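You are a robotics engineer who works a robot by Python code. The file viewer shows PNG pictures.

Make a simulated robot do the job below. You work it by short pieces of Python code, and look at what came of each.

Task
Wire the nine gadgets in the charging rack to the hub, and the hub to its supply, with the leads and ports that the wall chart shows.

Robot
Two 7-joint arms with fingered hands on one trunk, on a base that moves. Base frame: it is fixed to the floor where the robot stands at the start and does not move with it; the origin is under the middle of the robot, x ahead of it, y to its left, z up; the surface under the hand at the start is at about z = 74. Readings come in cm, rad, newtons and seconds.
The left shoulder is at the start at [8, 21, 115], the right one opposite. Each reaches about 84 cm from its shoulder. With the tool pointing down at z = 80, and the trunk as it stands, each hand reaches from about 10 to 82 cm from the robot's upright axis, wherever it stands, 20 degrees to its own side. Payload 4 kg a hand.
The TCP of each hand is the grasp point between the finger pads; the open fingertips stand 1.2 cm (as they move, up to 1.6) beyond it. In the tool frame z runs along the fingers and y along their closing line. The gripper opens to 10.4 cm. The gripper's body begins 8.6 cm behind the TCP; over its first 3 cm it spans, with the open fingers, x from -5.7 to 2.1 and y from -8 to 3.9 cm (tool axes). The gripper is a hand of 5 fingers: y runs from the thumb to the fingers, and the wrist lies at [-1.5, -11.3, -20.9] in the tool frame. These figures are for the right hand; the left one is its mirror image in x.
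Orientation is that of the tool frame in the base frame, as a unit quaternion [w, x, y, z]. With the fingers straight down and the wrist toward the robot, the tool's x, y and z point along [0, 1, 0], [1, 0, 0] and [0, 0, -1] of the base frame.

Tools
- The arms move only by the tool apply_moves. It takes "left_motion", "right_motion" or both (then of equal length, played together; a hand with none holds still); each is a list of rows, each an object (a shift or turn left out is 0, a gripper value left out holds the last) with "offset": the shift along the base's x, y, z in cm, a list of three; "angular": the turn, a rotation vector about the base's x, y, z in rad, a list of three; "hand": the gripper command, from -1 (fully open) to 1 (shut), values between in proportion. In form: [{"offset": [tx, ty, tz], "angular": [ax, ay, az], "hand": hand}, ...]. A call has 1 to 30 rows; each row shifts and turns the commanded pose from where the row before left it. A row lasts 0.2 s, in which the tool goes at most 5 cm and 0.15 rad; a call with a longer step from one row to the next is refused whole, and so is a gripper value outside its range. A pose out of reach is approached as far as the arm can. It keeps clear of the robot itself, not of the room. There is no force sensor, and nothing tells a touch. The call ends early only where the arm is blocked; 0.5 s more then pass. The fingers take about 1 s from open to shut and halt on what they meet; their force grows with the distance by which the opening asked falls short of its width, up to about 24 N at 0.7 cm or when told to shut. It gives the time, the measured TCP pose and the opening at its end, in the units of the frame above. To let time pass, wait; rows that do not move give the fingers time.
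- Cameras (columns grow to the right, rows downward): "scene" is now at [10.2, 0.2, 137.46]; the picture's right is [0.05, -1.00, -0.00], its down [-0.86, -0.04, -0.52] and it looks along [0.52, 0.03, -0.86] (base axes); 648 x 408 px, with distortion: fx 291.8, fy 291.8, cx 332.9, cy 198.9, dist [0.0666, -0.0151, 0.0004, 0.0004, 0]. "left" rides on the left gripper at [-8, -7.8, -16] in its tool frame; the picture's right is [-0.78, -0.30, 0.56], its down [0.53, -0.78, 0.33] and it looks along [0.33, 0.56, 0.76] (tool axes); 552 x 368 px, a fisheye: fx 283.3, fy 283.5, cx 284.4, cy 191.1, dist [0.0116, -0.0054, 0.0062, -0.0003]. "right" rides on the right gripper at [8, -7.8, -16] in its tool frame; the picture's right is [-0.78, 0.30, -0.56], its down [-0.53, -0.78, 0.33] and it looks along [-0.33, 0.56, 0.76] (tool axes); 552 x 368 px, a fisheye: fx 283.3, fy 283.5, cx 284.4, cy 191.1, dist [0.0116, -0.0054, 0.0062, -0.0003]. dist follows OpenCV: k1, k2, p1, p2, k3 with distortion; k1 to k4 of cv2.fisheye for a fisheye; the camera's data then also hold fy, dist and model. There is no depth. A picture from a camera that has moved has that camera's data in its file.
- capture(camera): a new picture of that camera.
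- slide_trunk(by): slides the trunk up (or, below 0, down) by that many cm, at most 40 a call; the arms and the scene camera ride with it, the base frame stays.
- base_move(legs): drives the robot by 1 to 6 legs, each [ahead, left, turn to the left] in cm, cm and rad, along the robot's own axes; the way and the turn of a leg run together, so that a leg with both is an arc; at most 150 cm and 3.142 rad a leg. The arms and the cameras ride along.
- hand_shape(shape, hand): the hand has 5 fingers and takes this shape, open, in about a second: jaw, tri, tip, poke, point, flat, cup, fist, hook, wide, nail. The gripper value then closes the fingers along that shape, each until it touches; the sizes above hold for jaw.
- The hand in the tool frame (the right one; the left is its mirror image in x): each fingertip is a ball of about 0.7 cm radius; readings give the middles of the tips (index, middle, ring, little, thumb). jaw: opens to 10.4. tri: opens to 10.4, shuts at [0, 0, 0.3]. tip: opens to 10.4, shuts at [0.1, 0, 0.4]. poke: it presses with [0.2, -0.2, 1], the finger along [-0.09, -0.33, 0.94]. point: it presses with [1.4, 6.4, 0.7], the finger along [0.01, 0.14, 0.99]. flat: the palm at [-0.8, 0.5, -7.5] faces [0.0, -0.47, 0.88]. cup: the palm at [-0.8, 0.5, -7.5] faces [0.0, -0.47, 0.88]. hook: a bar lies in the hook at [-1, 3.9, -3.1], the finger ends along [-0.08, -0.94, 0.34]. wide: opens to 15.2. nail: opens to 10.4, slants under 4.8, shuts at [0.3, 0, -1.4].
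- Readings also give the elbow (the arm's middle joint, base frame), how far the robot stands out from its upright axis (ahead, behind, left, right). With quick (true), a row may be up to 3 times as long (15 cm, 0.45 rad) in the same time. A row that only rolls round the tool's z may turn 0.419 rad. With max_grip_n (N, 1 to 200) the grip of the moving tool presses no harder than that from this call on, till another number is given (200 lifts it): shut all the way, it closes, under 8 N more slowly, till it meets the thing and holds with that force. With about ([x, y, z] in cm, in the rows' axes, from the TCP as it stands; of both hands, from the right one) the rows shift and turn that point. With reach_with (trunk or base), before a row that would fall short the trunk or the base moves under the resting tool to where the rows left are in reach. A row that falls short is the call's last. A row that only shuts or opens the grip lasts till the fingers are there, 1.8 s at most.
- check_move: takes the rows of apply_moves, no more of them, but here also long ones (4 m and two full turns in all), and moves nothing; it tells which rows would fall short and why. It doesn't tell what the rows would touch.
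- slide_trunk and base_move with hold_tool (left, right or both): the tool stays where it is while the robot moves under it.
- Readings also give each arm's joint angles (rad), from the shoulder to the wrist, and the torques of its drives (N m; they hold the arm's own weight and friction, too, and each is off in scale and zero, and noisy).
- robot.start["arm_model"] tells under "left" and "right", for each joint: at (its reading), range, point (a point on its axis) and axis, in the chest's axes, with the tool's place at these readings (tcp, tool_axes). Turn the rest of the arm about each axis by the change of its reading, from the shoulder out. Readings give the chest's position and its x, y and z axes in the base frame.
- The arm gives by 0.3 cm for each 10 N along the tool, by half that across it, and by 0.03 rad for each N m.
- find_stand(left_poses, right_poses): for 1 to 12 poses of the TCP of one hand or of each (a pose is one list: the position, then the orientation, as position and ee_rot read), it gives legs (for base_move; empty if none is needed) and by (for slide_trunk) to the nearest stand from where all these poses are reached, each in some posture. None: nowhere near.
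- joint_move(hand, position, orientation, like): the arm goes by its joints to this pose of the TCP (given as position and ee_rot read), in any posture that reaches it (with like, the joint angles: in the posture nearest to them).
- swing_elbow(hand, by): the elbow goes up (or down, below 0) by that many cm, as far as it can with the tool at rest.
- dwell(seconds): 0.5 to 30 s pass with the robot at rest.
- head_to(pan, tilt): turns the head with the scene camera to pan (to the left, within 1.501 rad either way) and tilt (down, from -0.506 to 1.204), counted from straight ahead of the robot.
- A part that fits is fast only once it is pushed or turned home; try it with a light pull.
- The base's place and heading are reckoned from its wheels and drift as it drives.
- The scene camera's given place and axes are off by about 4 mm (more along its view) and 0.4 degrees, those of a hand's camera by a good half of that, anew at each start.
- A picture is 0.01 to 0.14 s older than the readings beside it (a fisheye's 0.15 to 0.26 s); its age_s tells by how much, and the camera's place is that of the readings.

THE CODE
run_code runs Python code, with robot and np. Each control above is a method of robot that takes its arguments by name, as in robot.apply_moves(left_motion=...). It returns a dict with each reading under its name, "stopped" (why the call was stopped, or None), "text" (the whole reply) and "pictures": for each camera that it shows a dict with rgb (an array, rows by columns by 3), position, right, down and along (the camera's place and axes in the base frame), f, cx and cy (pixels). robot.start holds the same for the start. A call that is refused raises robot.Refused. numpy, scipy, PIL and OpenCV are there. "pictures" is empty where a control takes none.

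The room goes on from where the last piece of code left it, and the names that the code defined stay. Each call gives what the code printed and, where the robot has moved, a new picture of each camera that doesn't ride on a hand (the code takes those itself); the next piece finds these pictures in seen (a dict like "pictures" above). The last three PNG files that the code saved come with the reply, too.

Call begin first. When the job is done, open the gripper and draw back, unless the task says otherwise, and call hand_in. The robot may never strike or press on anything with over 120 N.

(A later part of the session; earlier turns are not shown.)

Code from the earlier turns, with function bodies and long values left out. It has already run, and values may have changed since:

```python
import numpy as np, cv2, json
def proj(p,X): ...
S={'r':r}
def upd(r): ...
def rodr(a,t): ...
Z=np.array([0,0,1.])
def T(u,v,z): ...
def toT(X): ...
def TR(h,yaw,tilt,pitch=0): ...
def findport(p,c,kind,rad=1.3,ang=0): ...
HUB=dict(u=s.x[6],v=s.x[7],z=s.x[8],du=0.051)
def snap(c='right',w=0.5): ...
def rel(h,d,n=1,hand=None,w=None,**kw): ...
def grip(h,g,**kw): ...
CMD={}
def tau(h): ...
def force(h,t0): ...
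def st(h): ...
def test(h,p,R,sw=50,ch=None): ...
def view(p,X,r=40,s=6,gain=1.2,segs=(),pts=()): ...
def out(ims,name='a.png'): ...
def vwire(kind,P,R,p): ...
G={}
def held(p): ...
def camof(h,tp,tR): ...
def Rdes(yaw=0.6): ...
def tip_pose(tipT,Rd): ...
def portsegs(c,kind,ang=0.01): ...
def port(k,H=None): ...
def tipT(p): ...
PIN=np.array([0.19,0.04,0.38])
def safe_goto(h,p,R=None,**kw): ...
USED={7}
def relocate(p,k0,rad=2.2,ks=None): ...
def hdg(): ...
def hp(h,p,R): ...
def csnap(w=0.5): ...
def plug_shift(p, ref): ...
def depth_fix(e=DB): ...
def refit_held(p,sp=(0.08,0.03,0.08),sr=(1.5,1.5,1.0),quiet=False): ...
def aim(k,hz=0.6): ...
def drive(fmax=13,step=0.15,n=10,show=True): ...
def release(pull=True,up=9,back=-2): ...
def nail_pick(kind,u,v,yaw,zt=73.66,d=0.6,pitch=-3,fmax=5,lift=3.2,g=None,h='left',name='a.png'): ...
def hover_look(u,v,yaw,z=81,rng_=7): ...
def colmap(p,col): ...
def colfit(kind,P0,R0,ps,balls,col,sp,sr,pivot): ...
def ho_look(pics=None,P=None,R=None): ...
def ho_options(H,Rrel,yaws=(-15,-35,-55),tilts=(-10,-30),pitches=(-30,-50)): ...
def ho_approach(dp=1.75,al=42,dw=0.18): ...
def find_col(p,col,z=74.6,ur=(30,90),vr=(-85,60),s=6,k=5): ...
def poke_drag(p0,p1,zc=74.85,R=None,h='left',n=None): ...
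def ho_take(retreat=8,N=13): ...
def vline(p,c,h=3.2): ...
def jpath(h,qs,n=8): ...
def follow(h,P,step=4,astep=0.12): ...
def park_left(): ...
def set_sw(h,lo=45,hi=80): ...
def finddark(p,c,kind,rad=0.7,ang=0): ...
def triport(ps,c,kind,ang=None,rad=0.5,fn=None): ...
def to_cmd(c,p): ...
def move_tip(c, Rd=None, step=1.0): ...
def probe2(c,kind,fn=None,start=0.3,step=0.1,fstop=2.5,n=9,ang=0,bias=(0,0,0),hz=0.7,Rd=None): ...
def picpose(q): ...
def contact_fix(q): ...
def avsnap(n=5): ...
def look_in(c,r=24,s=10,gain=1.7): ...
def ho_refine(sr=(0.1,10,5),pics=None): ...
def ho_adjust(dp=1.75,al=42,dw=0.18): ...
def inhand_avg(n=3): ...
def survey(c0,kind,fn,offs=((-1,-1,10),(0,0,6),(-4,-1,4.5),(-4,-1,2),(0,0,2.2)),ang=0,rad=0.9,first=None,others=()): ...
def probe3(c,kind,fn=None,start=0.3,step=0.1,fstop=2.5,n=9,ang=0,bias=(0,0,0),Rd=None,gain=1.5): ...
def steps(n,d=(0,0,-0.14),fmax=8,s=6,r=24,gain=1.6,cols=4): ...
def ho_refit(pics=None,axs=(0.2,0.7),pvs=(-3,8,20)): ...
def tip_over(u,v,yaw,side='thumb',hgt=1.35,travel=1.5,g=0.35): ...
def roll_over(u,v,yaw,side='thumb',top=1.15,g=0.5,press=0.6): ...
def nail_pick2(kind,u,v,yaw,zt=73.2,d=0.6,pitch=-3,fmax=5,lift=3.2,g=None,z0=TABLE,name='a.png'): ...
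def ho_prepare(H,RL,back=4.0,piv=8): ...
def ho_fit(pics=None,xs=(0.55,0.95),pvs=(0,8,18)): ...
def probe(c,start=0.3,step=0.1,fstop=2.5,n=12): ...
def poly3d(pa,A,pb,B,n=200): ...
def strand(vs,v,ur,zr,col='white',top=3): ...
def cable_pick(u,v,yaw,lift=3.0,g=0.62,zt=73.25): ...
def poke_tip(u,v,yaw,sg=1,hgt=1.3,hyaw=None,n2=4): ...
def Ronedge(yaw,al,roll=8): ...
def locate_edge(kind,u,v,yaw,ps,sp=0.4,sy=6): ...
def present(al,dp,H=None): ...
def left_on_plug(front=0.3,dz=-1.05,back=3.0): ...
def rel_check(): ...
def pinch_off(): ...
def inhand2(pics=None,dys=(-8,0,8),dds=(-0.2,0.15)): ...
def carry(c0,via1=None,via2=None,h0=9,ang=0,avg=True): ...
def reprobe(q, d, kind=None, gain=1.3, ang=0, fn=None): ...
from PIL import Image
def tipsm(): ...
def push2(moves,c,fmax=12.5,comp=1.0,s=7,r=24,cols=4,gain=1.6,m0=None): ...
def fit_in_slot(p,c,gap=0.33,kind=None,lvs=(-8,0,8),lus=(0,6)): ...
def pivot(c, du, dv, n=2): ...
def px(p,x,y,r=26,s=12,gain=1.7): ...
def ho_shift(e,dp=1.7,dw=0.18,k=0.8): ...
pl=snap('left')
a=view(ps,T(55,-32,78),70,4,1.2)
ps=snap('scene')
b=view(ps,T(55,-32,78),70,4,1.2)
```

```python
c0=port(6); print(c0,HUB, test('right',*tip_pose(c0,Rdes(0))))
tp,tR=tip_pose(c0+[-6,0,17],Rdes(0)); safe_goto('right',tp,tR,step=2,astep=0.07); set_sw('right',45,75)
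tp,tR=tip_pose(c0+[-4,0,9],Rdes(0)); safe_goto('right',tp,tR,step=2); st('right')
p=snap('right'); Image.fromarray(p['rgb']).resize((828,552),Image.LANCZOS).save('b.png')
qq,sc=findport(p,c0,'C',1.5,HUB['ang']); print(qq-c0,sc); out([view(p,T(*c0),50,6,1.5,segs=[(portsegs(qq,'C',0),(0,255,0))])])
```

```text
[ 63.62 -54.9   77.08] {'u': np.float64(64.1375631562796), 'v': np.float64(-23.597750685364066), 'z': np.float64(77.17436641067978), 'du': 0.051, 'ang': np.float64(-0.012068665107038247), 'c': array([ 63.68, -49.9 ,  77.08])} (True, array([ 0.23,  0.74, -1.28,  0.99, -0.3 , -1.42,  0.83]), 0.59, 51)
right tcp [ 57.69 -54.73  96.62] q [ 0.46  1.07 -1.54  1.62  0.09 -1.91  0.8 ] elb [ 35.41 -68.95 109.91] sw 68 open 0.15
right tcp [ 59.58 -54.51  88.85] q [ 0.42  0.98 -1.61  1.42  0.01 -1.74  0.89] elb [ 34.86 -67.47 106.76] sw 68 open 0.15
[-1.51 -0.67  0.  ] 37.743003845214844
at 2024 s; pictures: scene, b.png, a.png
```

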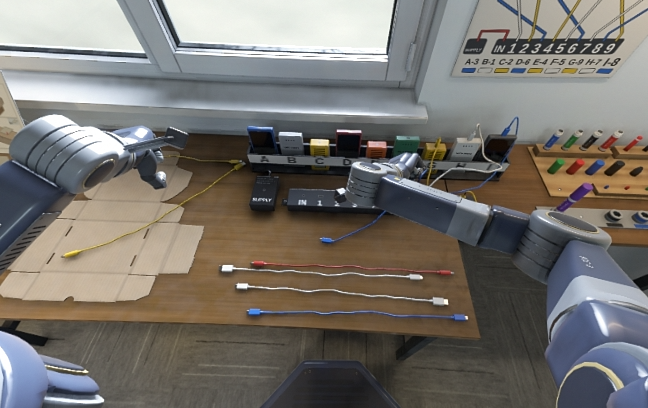

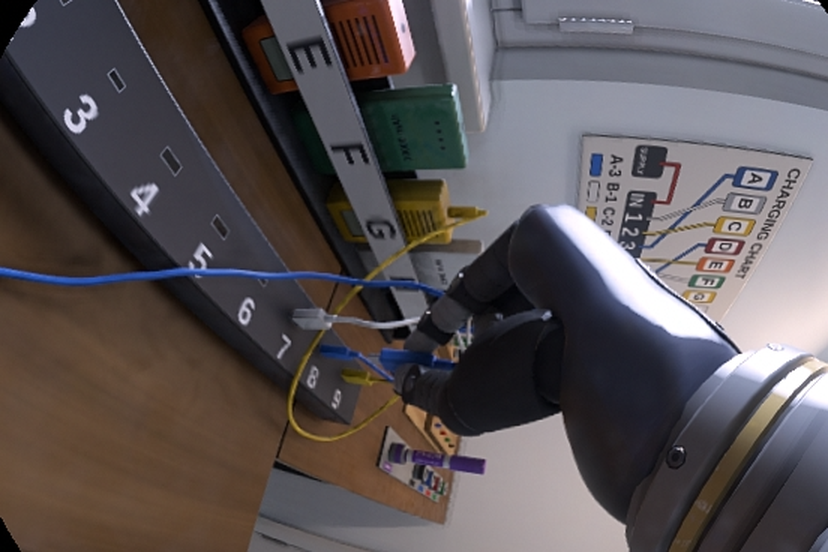

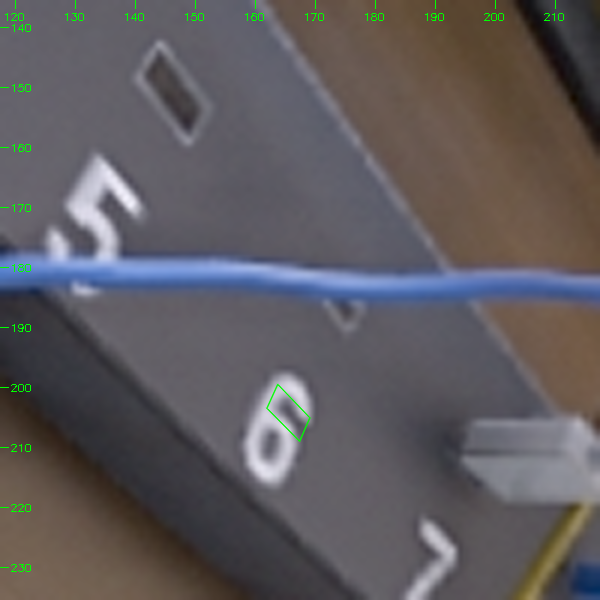

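```python
P,R=held(p); print(S['r']['right_fingertips'][0],S['r']['right_fingertips'][4])
out([view(p,P,45,8,1.6,segs=[(vwire('C',P,R,p),(255,0,255))]),view(p,P,45,8,1.6)])
```

```text
[0.12, 0.7, 0.4] [0.01, -0.99, 0.29]
at 2024 s; pictures: a.png
```

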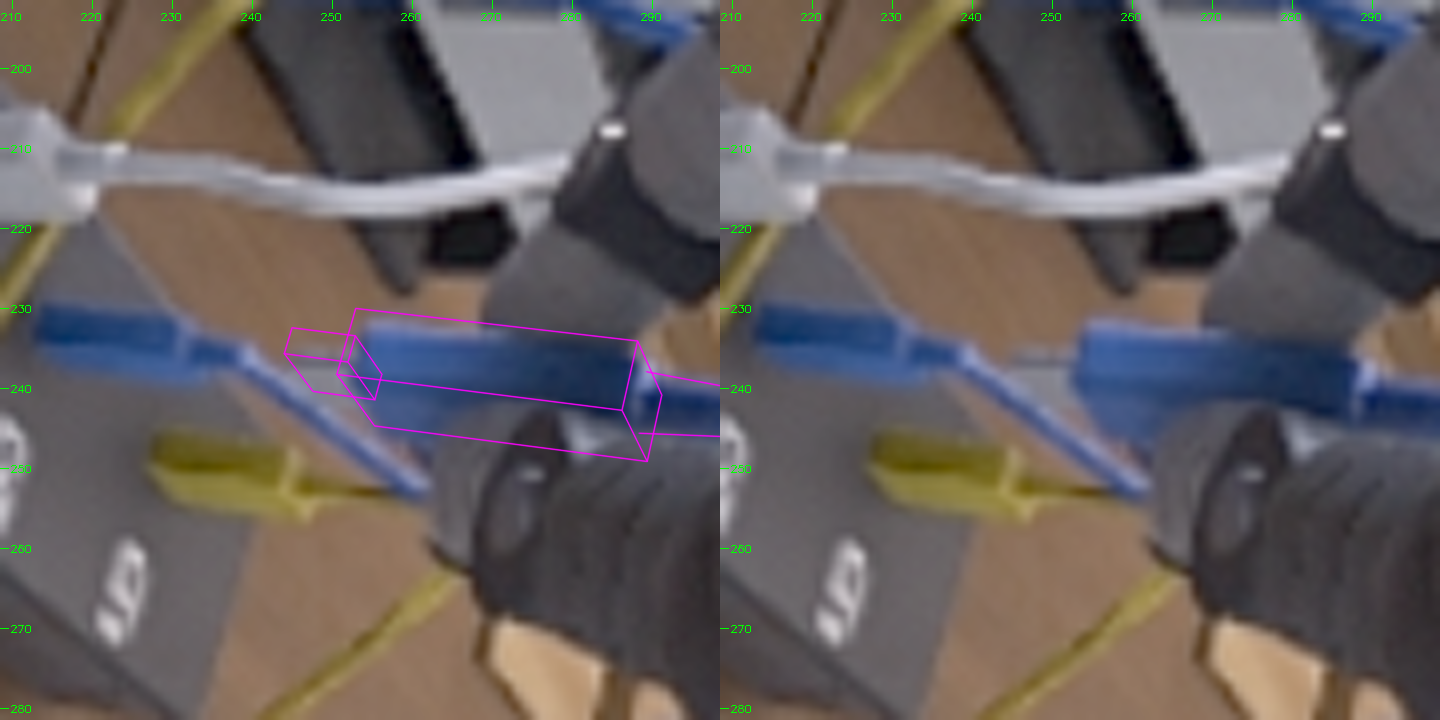

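```python
refit_held(p,sp=(0.1,0.02,0.12),sr=(0.5,2,0.5))
relocate(p,5,rad=1.5,ks=[3,4,5]); c0=port(6); print(c0)
c=survey(c0,'C',findport,offs=((-1,0,7),(0,0,5),(-2,0,3.5),(0,0,2.2)),rad=0.5,ang=HUB['ang'])
```

```text
autofit shift [-0.08 -0.   -0.07] rot [-0.05  0.46 -0.05] ax -0.00 score 11.9
coarse [ 0.6  -0.59  0.  ] 6.2
hub shift [-0.07  0.07  0.11] ang -0.77 {3: 21.0, 4: 15.0, 5: 12.0}
[ 64.14 -55.42  77.19]
tri [ 64.15 -55.51  77.09] d [ 0.01 -0.09 -0.1 ] res [0.041, 0.059, 0.027, 0.042] sc [24, 29, 22, 28]
autofit shift [0.02 0.   0.05] rot [-0.01  0.28 -0.03] ax -0.00 score 13.0
tilt [-0.01 -0.   -1.  ] yaw 0.039472996083548734
at 2031 s; pictures: scene, a.png
```

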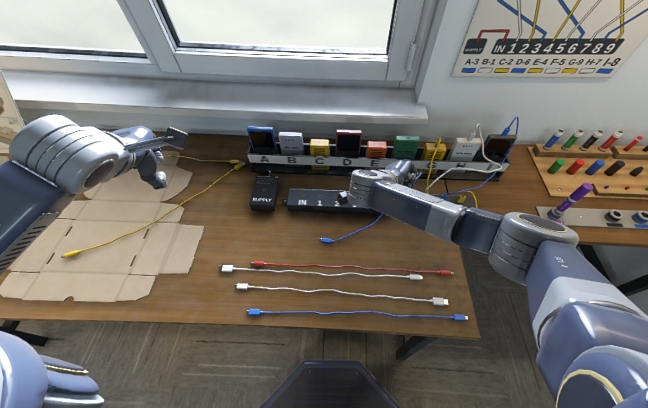

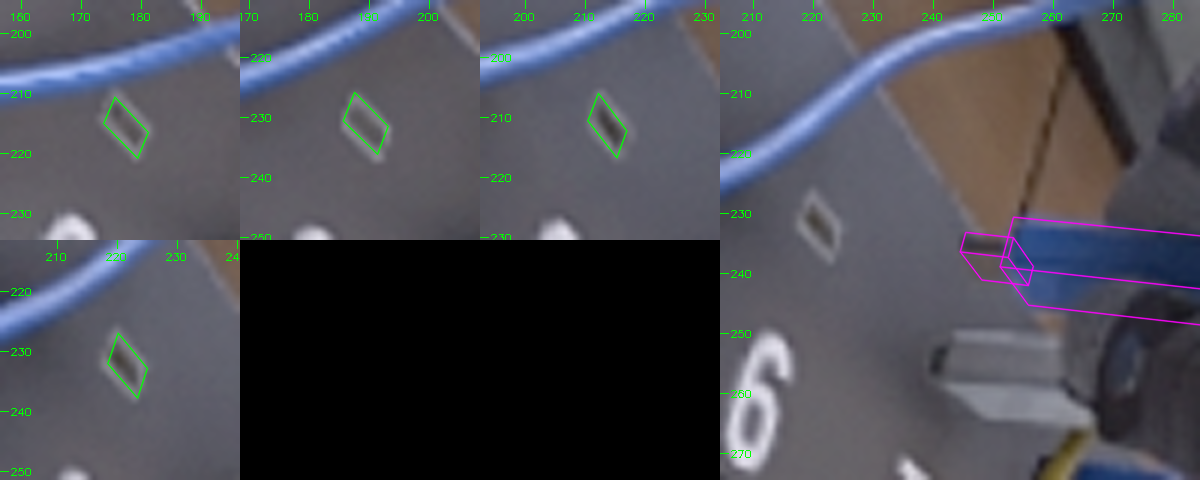

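```python
ims=[]
for pp in (S['ps'][0],S['ps'][2]):
    row=[]
    for k in (7,8,9):
        X=T(*(c+rodr(Z,HUB['ang'])@np.array([0,-5.0*(k-6),0]))); kd='C' if k==8 else 'A'
        row.append(view(pp,X+Z*0.8,20,12,2.0,segs=[(portsegs(toT(X),kd,0),(0,255,0))]))
    ims.append(row)
out(ims)
```

```text
at 2031 s; pictures: a.png
```

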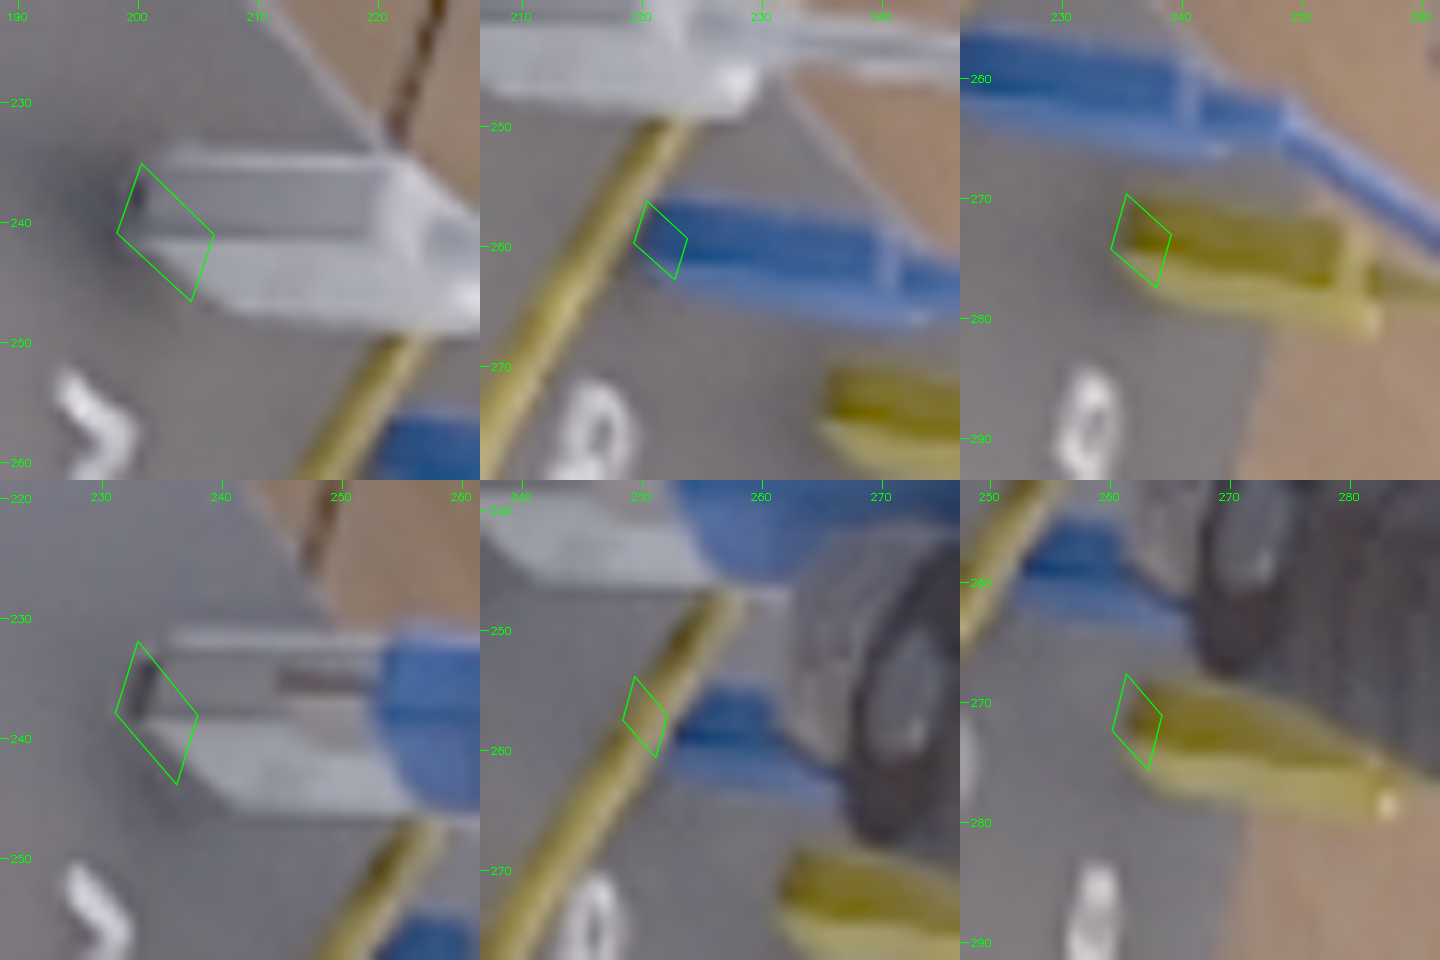

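```python
USED.discard(7)
q=probe3(c,'C',fn=findport,Rd=Rdes(0),ang=HUB['ang'])
```

```text
pic-CMD sd [0.03 0.08 0.1 ] local [ 0.07 -0.1   0.  ] 18 tilt [-0.02 -0.   -1.  ]
[[0.2  0.1  0.  ]
 [0.08 0.68 3.47]]
at 2042 s; pictures: scene, a.png
```

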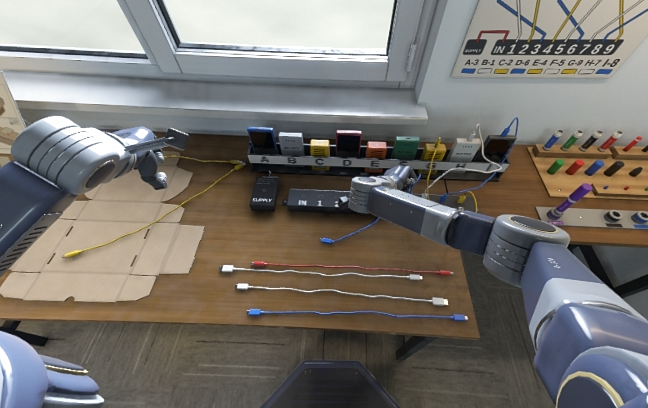

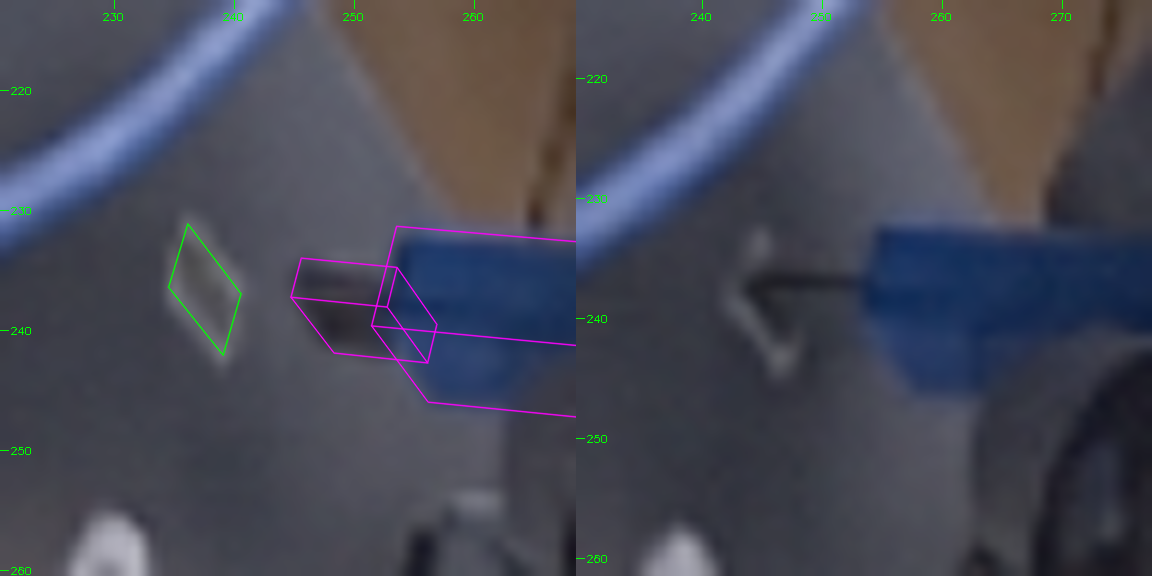

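```python
q=reprobe(q,-0.27,ang=HUB['ang'],fn=findport,gain=1.8)
```

```text
local [-0.12  0.18  0.  ] 21 tilt [-0.01 -0.   -1.  ]
[[ 0.2   0.1   0.   -0.1  -0.2 ]
 [ 0.25  0.45  0.77  1.42  3.29]]
at 2051 s; pictures: scene, a.png
```

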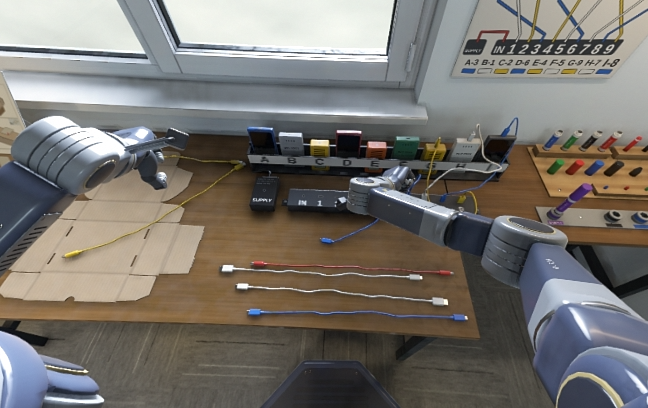

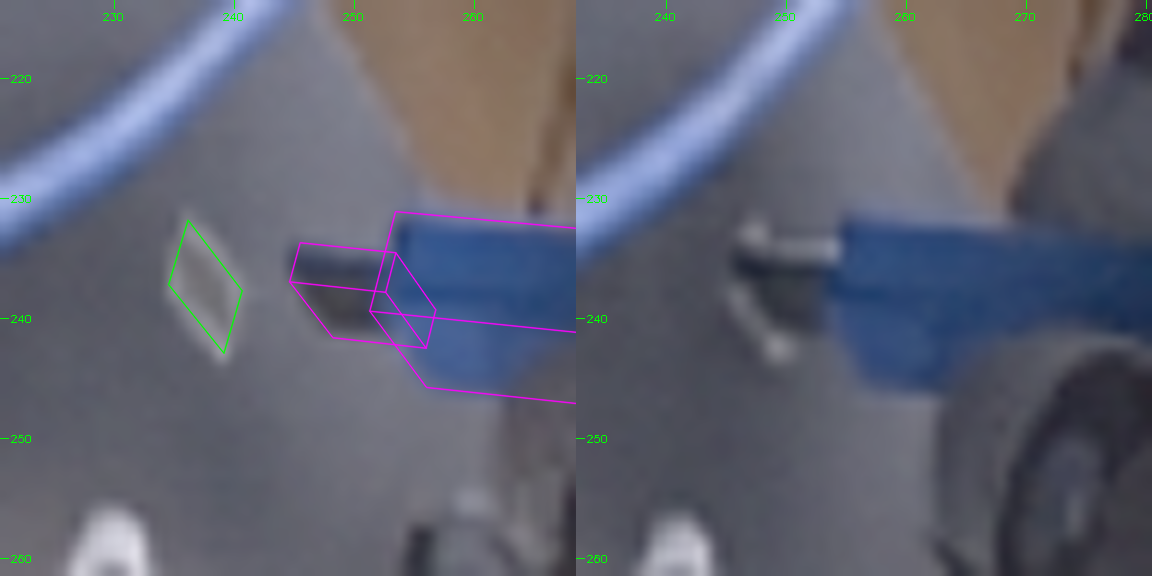

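```python
def px2(p,r=24,s=12,gain=1.8,x=260,y=238): return px(p,x,y,r,s,gain)
def nudge(du,dv,up=0.6,fstop=2.8,n=10,gain=1.8):
    a=px2(S['last'],gain=gain); rel('right',(0,0,up)); rel('right',(du,dv,0)); rel('right',(0,0,-0.15)); b=csnap(); S['t0']=tau('right'); log=[]
    for i in range(n):
        rel('right',(0,0,-0.1)); p=csnap(); f=force('right',S['t0']); log.append((up-0.15-0.1*(i+1),f[2]))
        if f[2]>fstop and i>1: break
    print(np.array(log).T,f); S['last']=p; out([a,px2(p,gain=gain)])
nudge(0.03,-0.11)
```

```text
[[ 0.35  0.25  0.15  0.05 -0.05]
 [-0.16 -0.03  0.22  2.06  3.1 ]] [-0.05  0.12  3.1 ]
at 2057 s; pictures: scene, a.png
```

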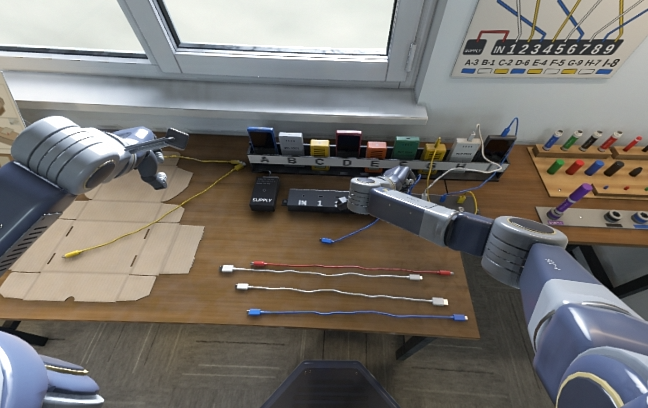

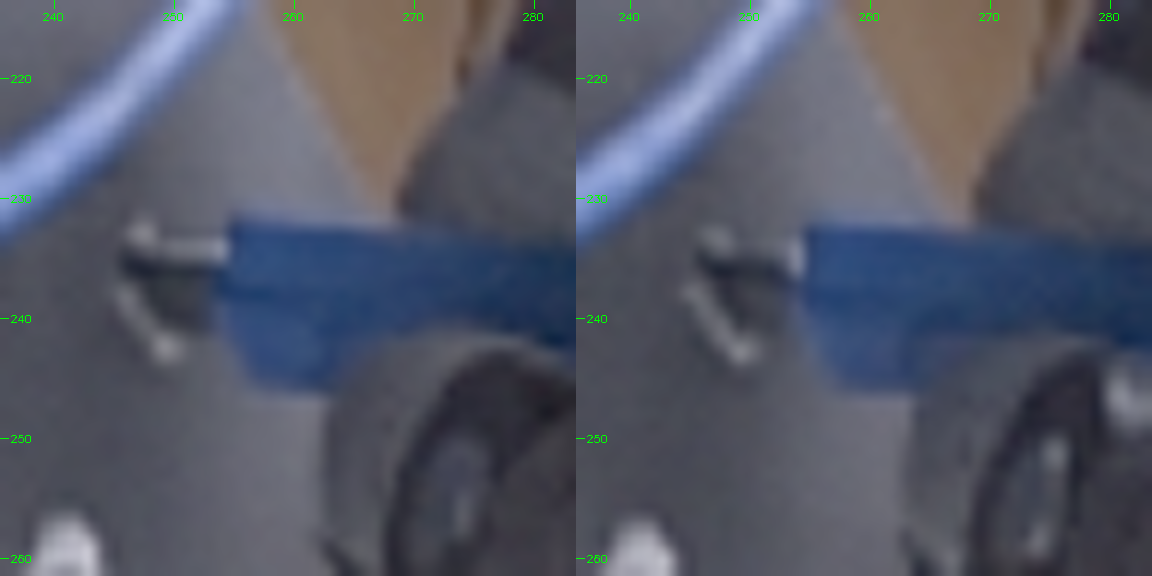

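```python
nudge(0.03,-0.10)
```

```text
[[ 0.35  0.25  0.15  0.05 -0.05]
 [-0.27  0.95  1.58  1.63  2.83]] [ 0.35 -0.08  2.83]
at 2065 s; pictures: scene, a.png
```

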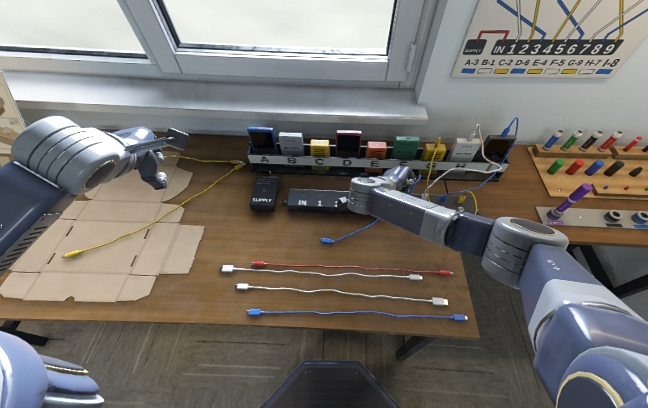

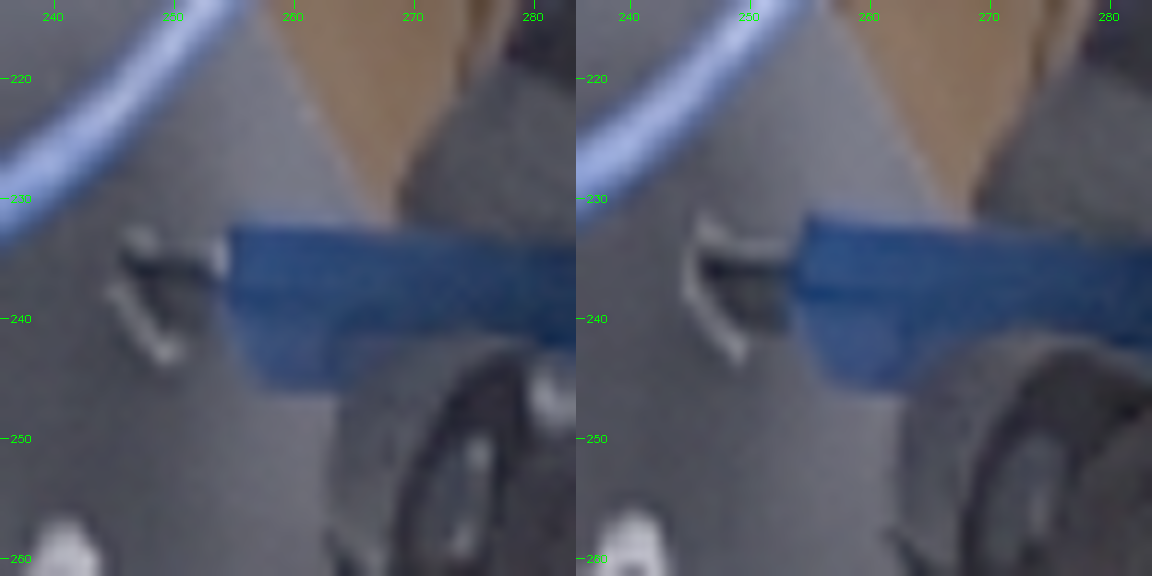

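```python
def push3(moves,fmax=12.3,s=8,r=24,cols=4,gain=1.8):
    ims=[]; log=[]
    for d in moves:
        rel('right',d); p=csnap(); f=force('right',S['t0']); S['last']=p; log.append(f); P,R=held(p)
        a=px(p,262,238,r,s,gain); uv=proj(p,np.array([P,P+Z*2.4])); uv=uv-uv[0]+[254,229-2*(G['kind']!='C')]
        cv2.line(a,*[tuple(int(((w-[262-r,238-r]+.5)*s)[i]) for i in (0,1)) for w in uv],(0,255,0),1,cv2.LINE_AA); ims.append(a)
        if f[2]>fmax: break
    print(np.round(np.array(log).T,1),'thumb',S['r']['right_fingertips'][4],'idx',S['r']['right_fingertips'][0])
    cols=min(cols,len(ims)); ims+=[ims[0]*0]*(-len(ims)%cols); out([ims[i:i+cols] for i in range(0,len(ims),cols)])
push3([(0,0,-0.13)]*8,fmax=6.5)
```

```text
[[ 0.6  0.5  0.7]
 [-0.   0.4  0.1]
 [ 4.1  6.4  6.7]] thumb [-0.01, -1.09, 0.2] idx [0.17, 0.69, 0.42]
at 2068 s; pictures: scene, a.png
```

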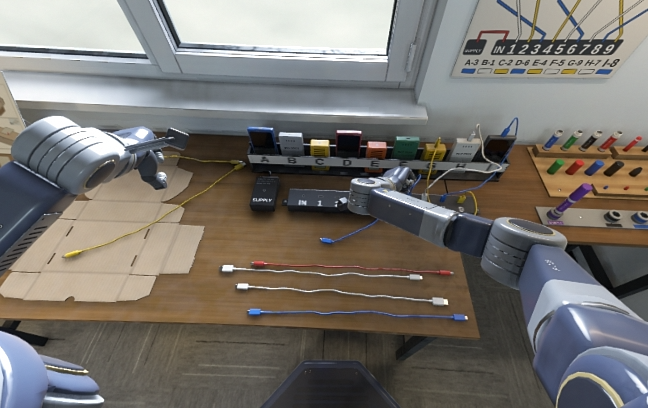

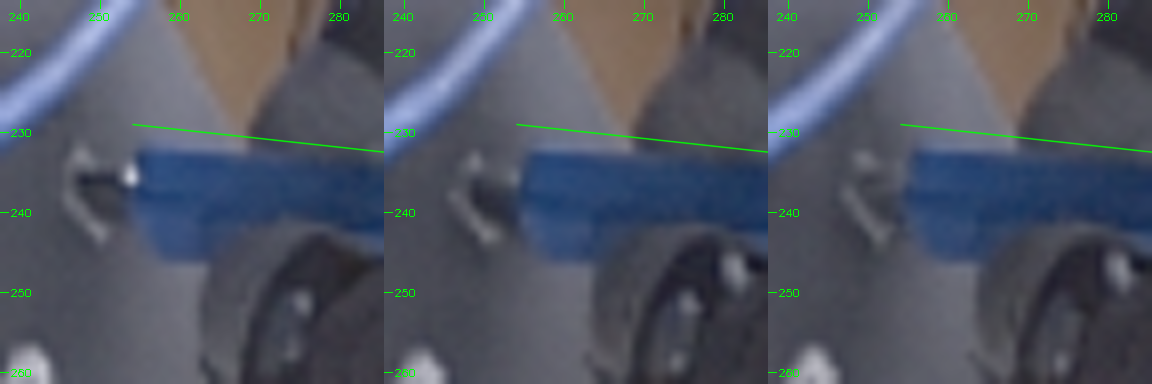

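```python
out([px(S['pre'],268,238,28,12,2.0),px(S['last'],268,238,28,12,2.0)])
```

```text
at 2068 s; pictures: a.png
```

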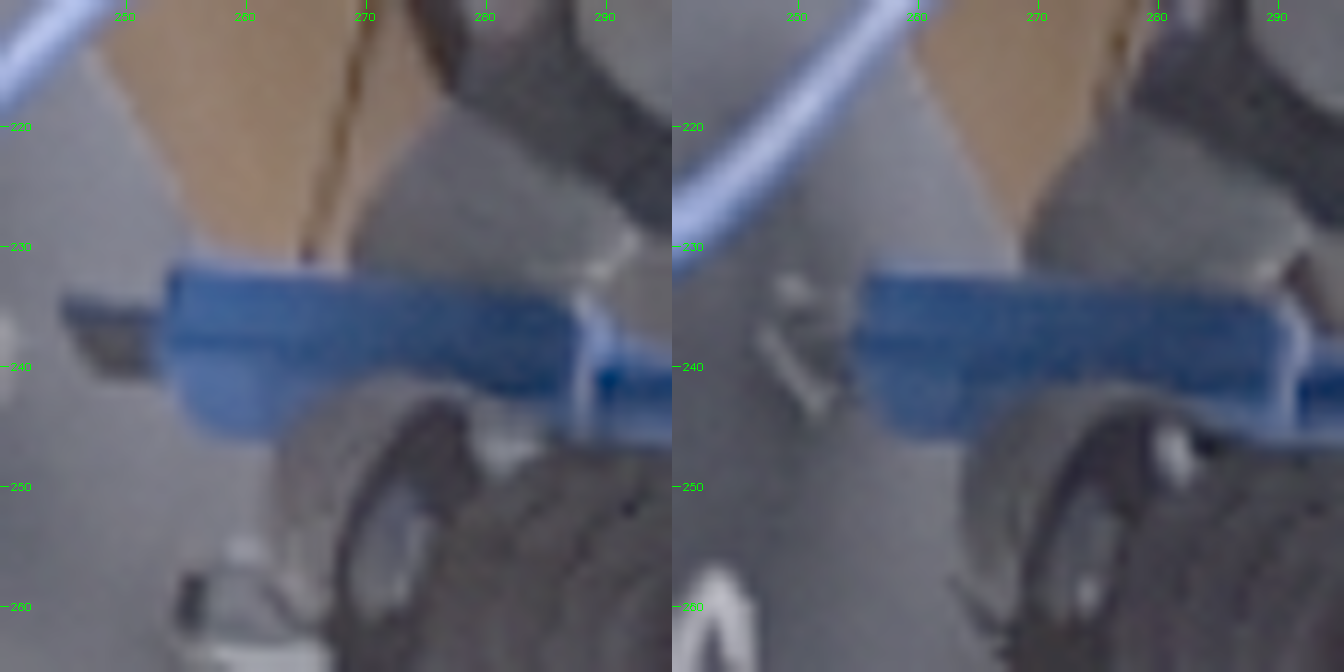

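```python
def ctip(): return tipT(camof('right',*CMD['right']))
pivot(ctip()+[0,0,0.2],-3,0)
push3([(0,0,-0.13)]*8,fmax=10.5)
```

```text
[[ 0.2  0.8  0.6  0.4  0.1  0.6  0.5 -0.3]
 [-0.3 -0.3 -0.6 -0.4 -0.4 -0.4 -0.2  0.1]
 [ 6.9  7.1  9.  10.   3.   4.6  5.7  6.4]] thumb [-0.05, -0.69, 0.11] idx [0.25, 0.52, 0.42]
at 2076 s; pictures: scene, a.png
```

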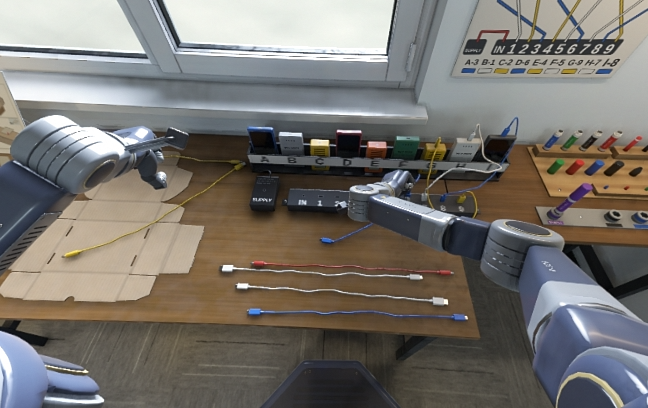

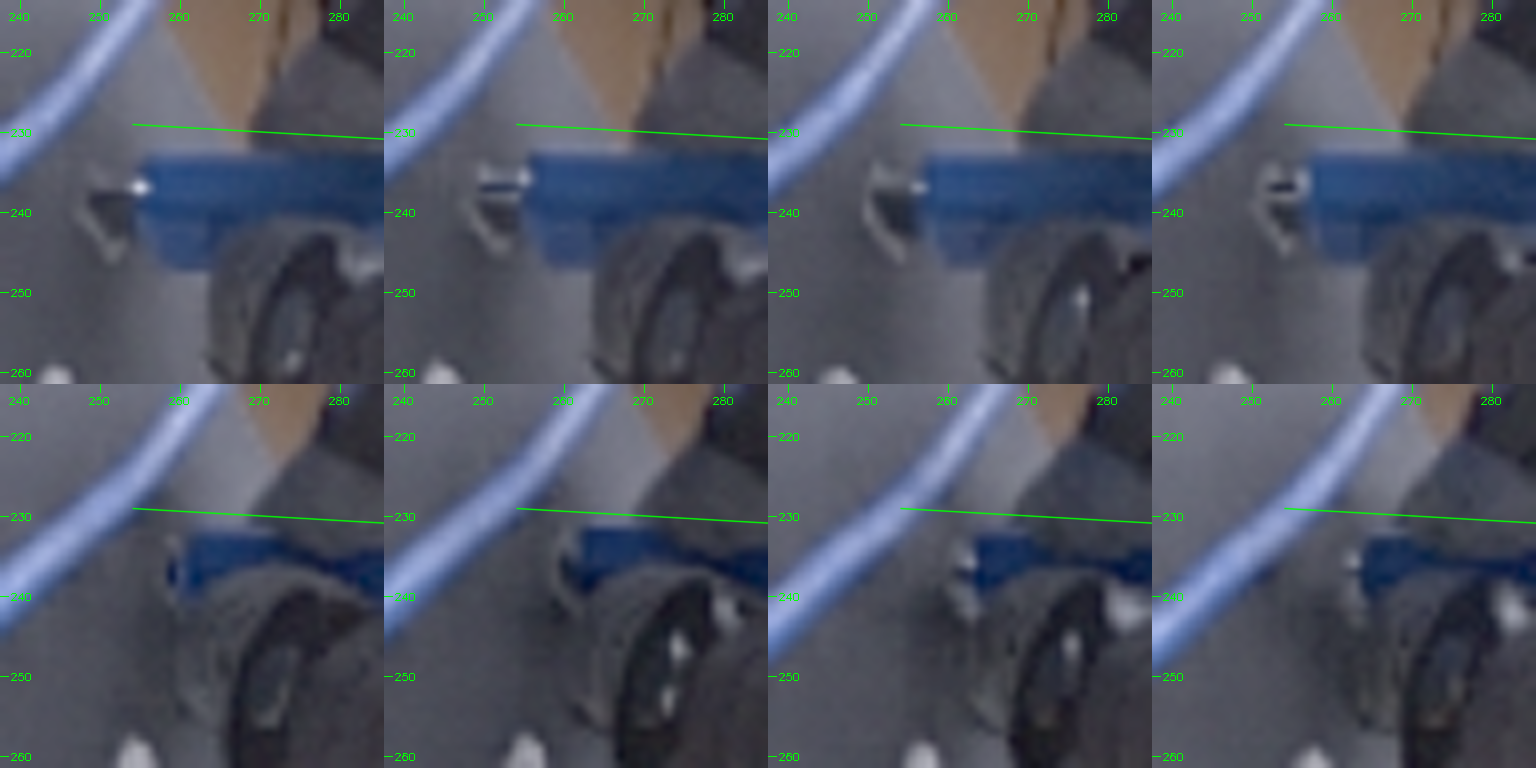

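```python
rel('right',(0,0,0.3)); grip('right',0.55,max_grip_n=200); rel('right',(0,0,1.3),2); p=csnap()
qq,sc=findport(p,q+[0.06,-0.2,0],'C',0.3,HUB['ang']); print(qq-q,sc)
out([px(p,268,238,30,12,2.0),view(p,T(*qq)+Z*1.2,30,12,2.0,segs=[(vwire('C',T(*qq)+Z*0.0,Rdes(0),p),(255,0,255))])])
```

```text
[-0.01 -0.04  0.  ] 6.718992710113525
at 2079 s; pictures: scene, a.png
```

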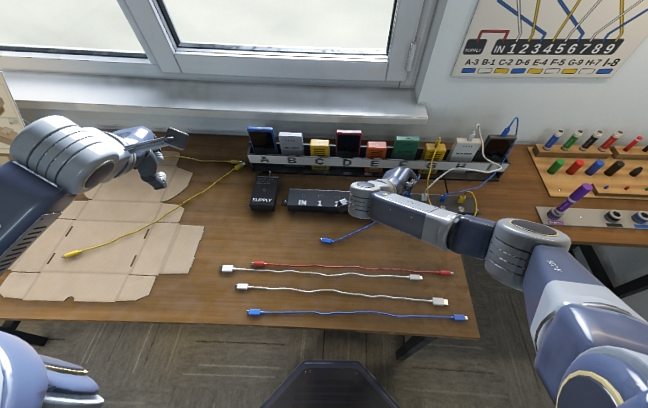

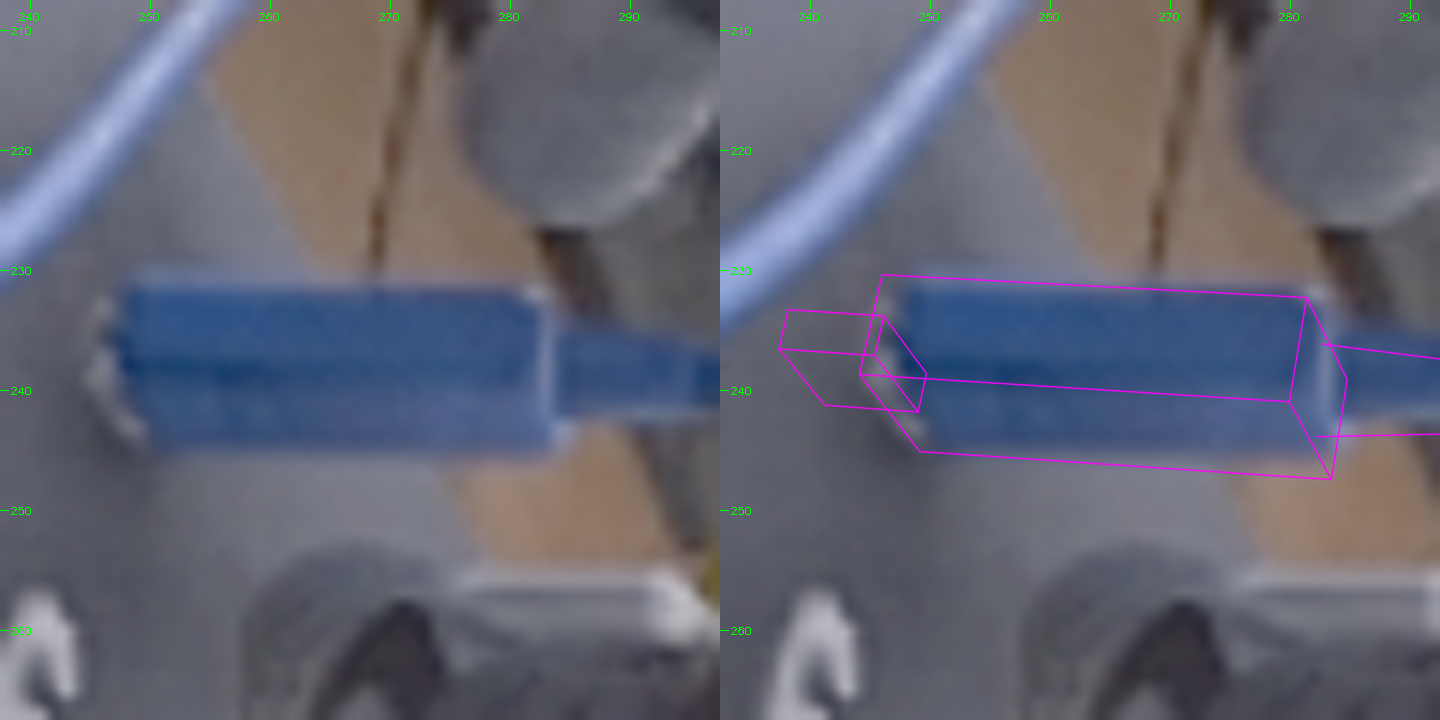

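```python
pin=toT(CMD['right'][0]+CMD['right'][1]@PIN); print('pin-q',pin-q)
rel('right',(0.08,-0.3,0)); rel('right',(0,0,-0.3)); p1=csnap(); S['t0']=tau('right')
print(grip('right',1.0,max_grip_n=9),S['r']['right_fingertips'][0],S['r']['right_fingertips'][4]); p2=csnap(); print(force('right',S['t0']))
out([px(p1,268,238,28,12,2.0),px(p2,268,238,28,12,2.0)])
```

```text
pin-q [ 0.03 -0.14  2.08]
0.54 [0.09, 0.69, 0.36] [0.02, -1.08, 0.29]
[-1.    0.15  0.2 ]
at 2083 s; pictures: scene, a.png
```

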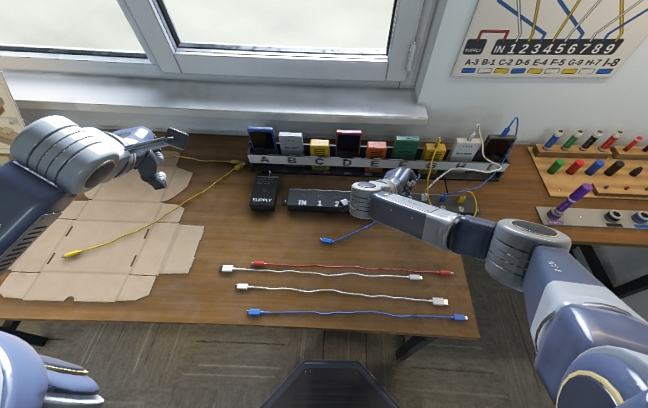

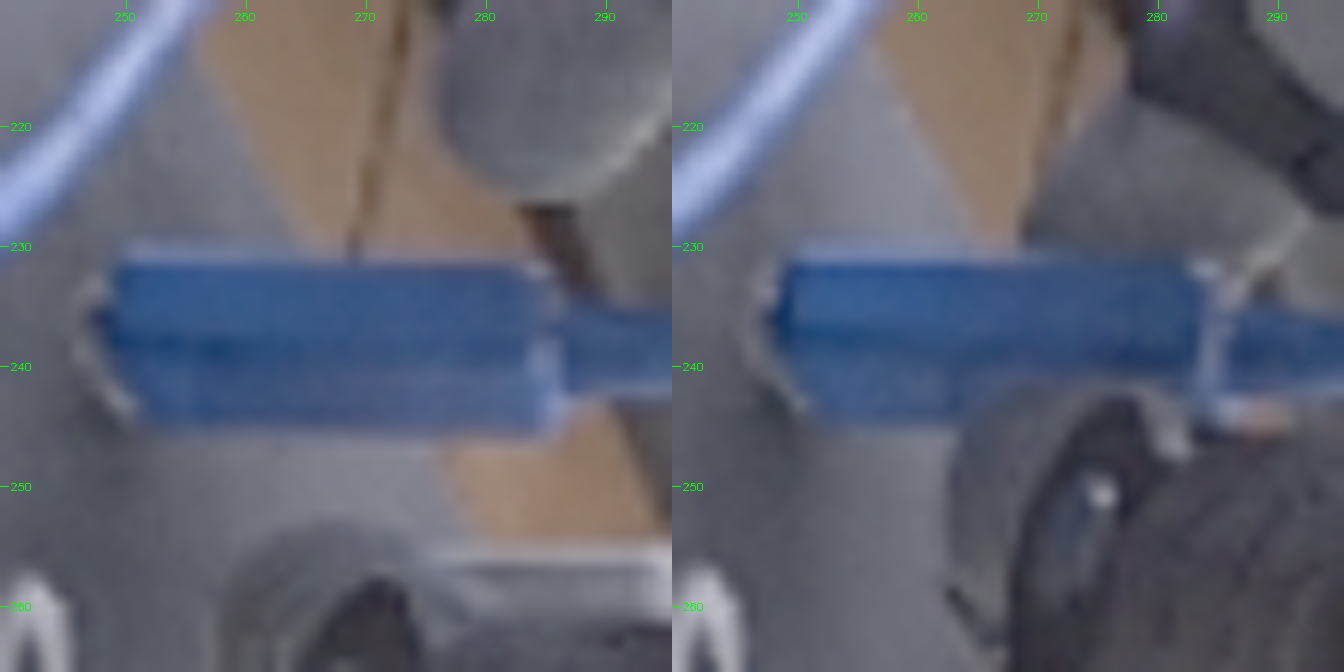

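```python
pivot(q+[0.06,-0.3,0],-2.5,0)
push3([(0,0,-0.14)]*8,fmax=11)
```

```text
[[-0.3  0.4  0.2 -0.5 -1.2 -1.9 -1.7 -2.4]
 [-0.3 -0.8 -1.2 -1.2 -0.8  0.3  0.4  0.9]
 [ 3.   4.9  6.6  7.4  9.1 10.4 10.5 11.2]] thumb [-0.06, -0.95, 0.22] idx [0.14, 0.81, 0.36]
at 2092 s; pictures: scene, a.png
```

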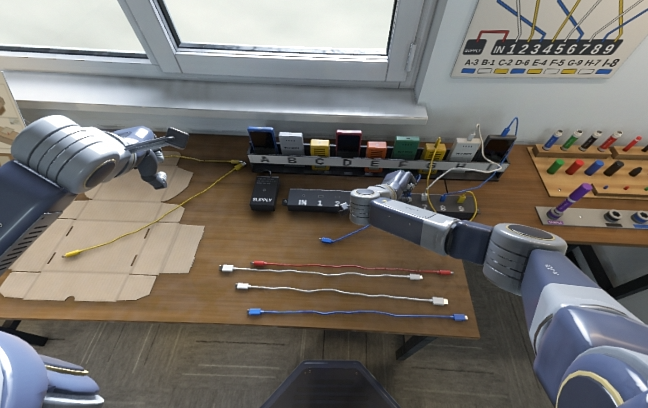

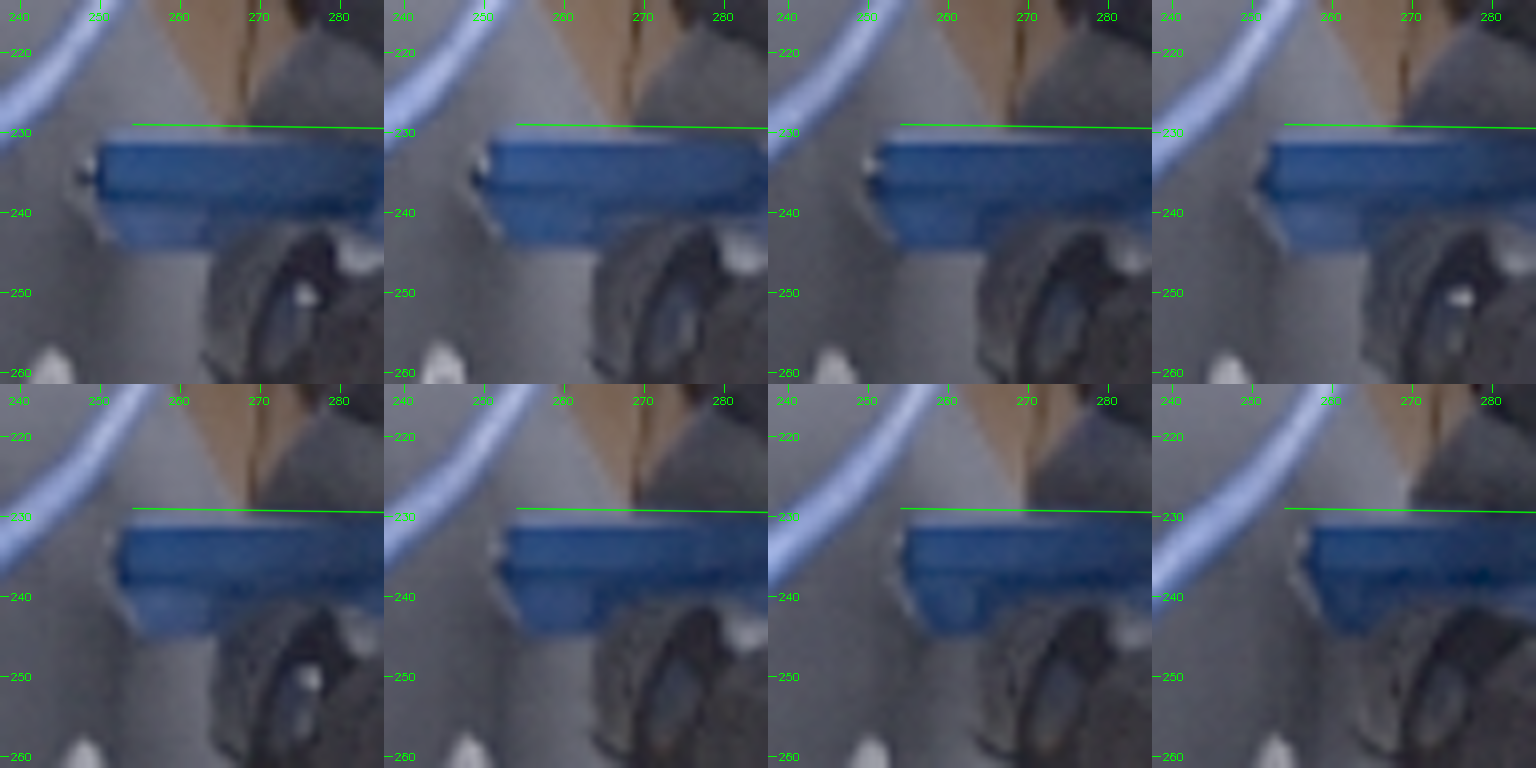

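```python
push3([(-0.07,0.04,0)]*4,fmax=13)
```

```text
[[-0.8 -0.5  0.8  1.8]
 [-0.9 -1.2 -1.1 -2. ]
 [ 9.7  9.3  8.7  7.4]] thumb [0.05, -0.89, 0.3] idx [0.12, 0.95, 0.38]
at 2096 s; pictures: scene, a.png
```

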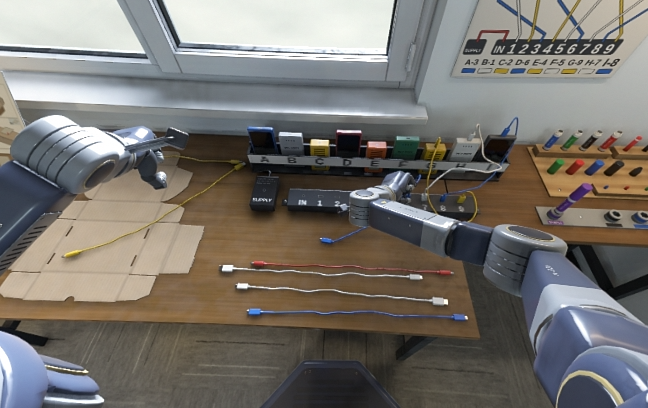

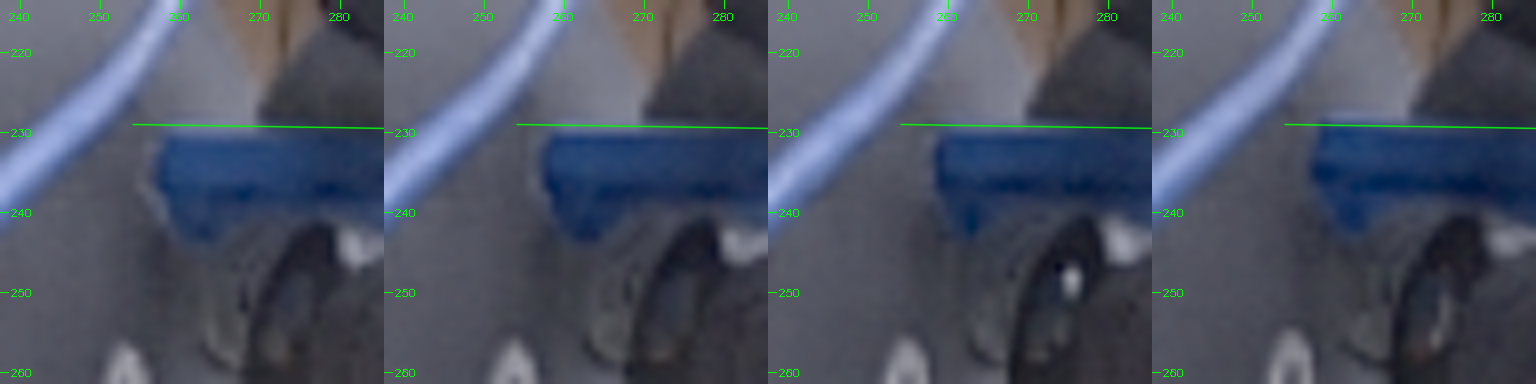

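```python
rel('right',(0.1,-0.06,-0.12)); p=csnap(); print(force('right',S['t0']))
p=release(pull=True,up=5,back=-1); USED.add(6)
Image.fromarray(p['rgb']).resize((828,552),Image.LANCZOS).save('b.png')
```

```text
[ 0.47 -1.09  8.75]
pull [6.2, 2.9, -0.3, -4.7]
at 2106 s; pictures: scene, a.png, b.png
```

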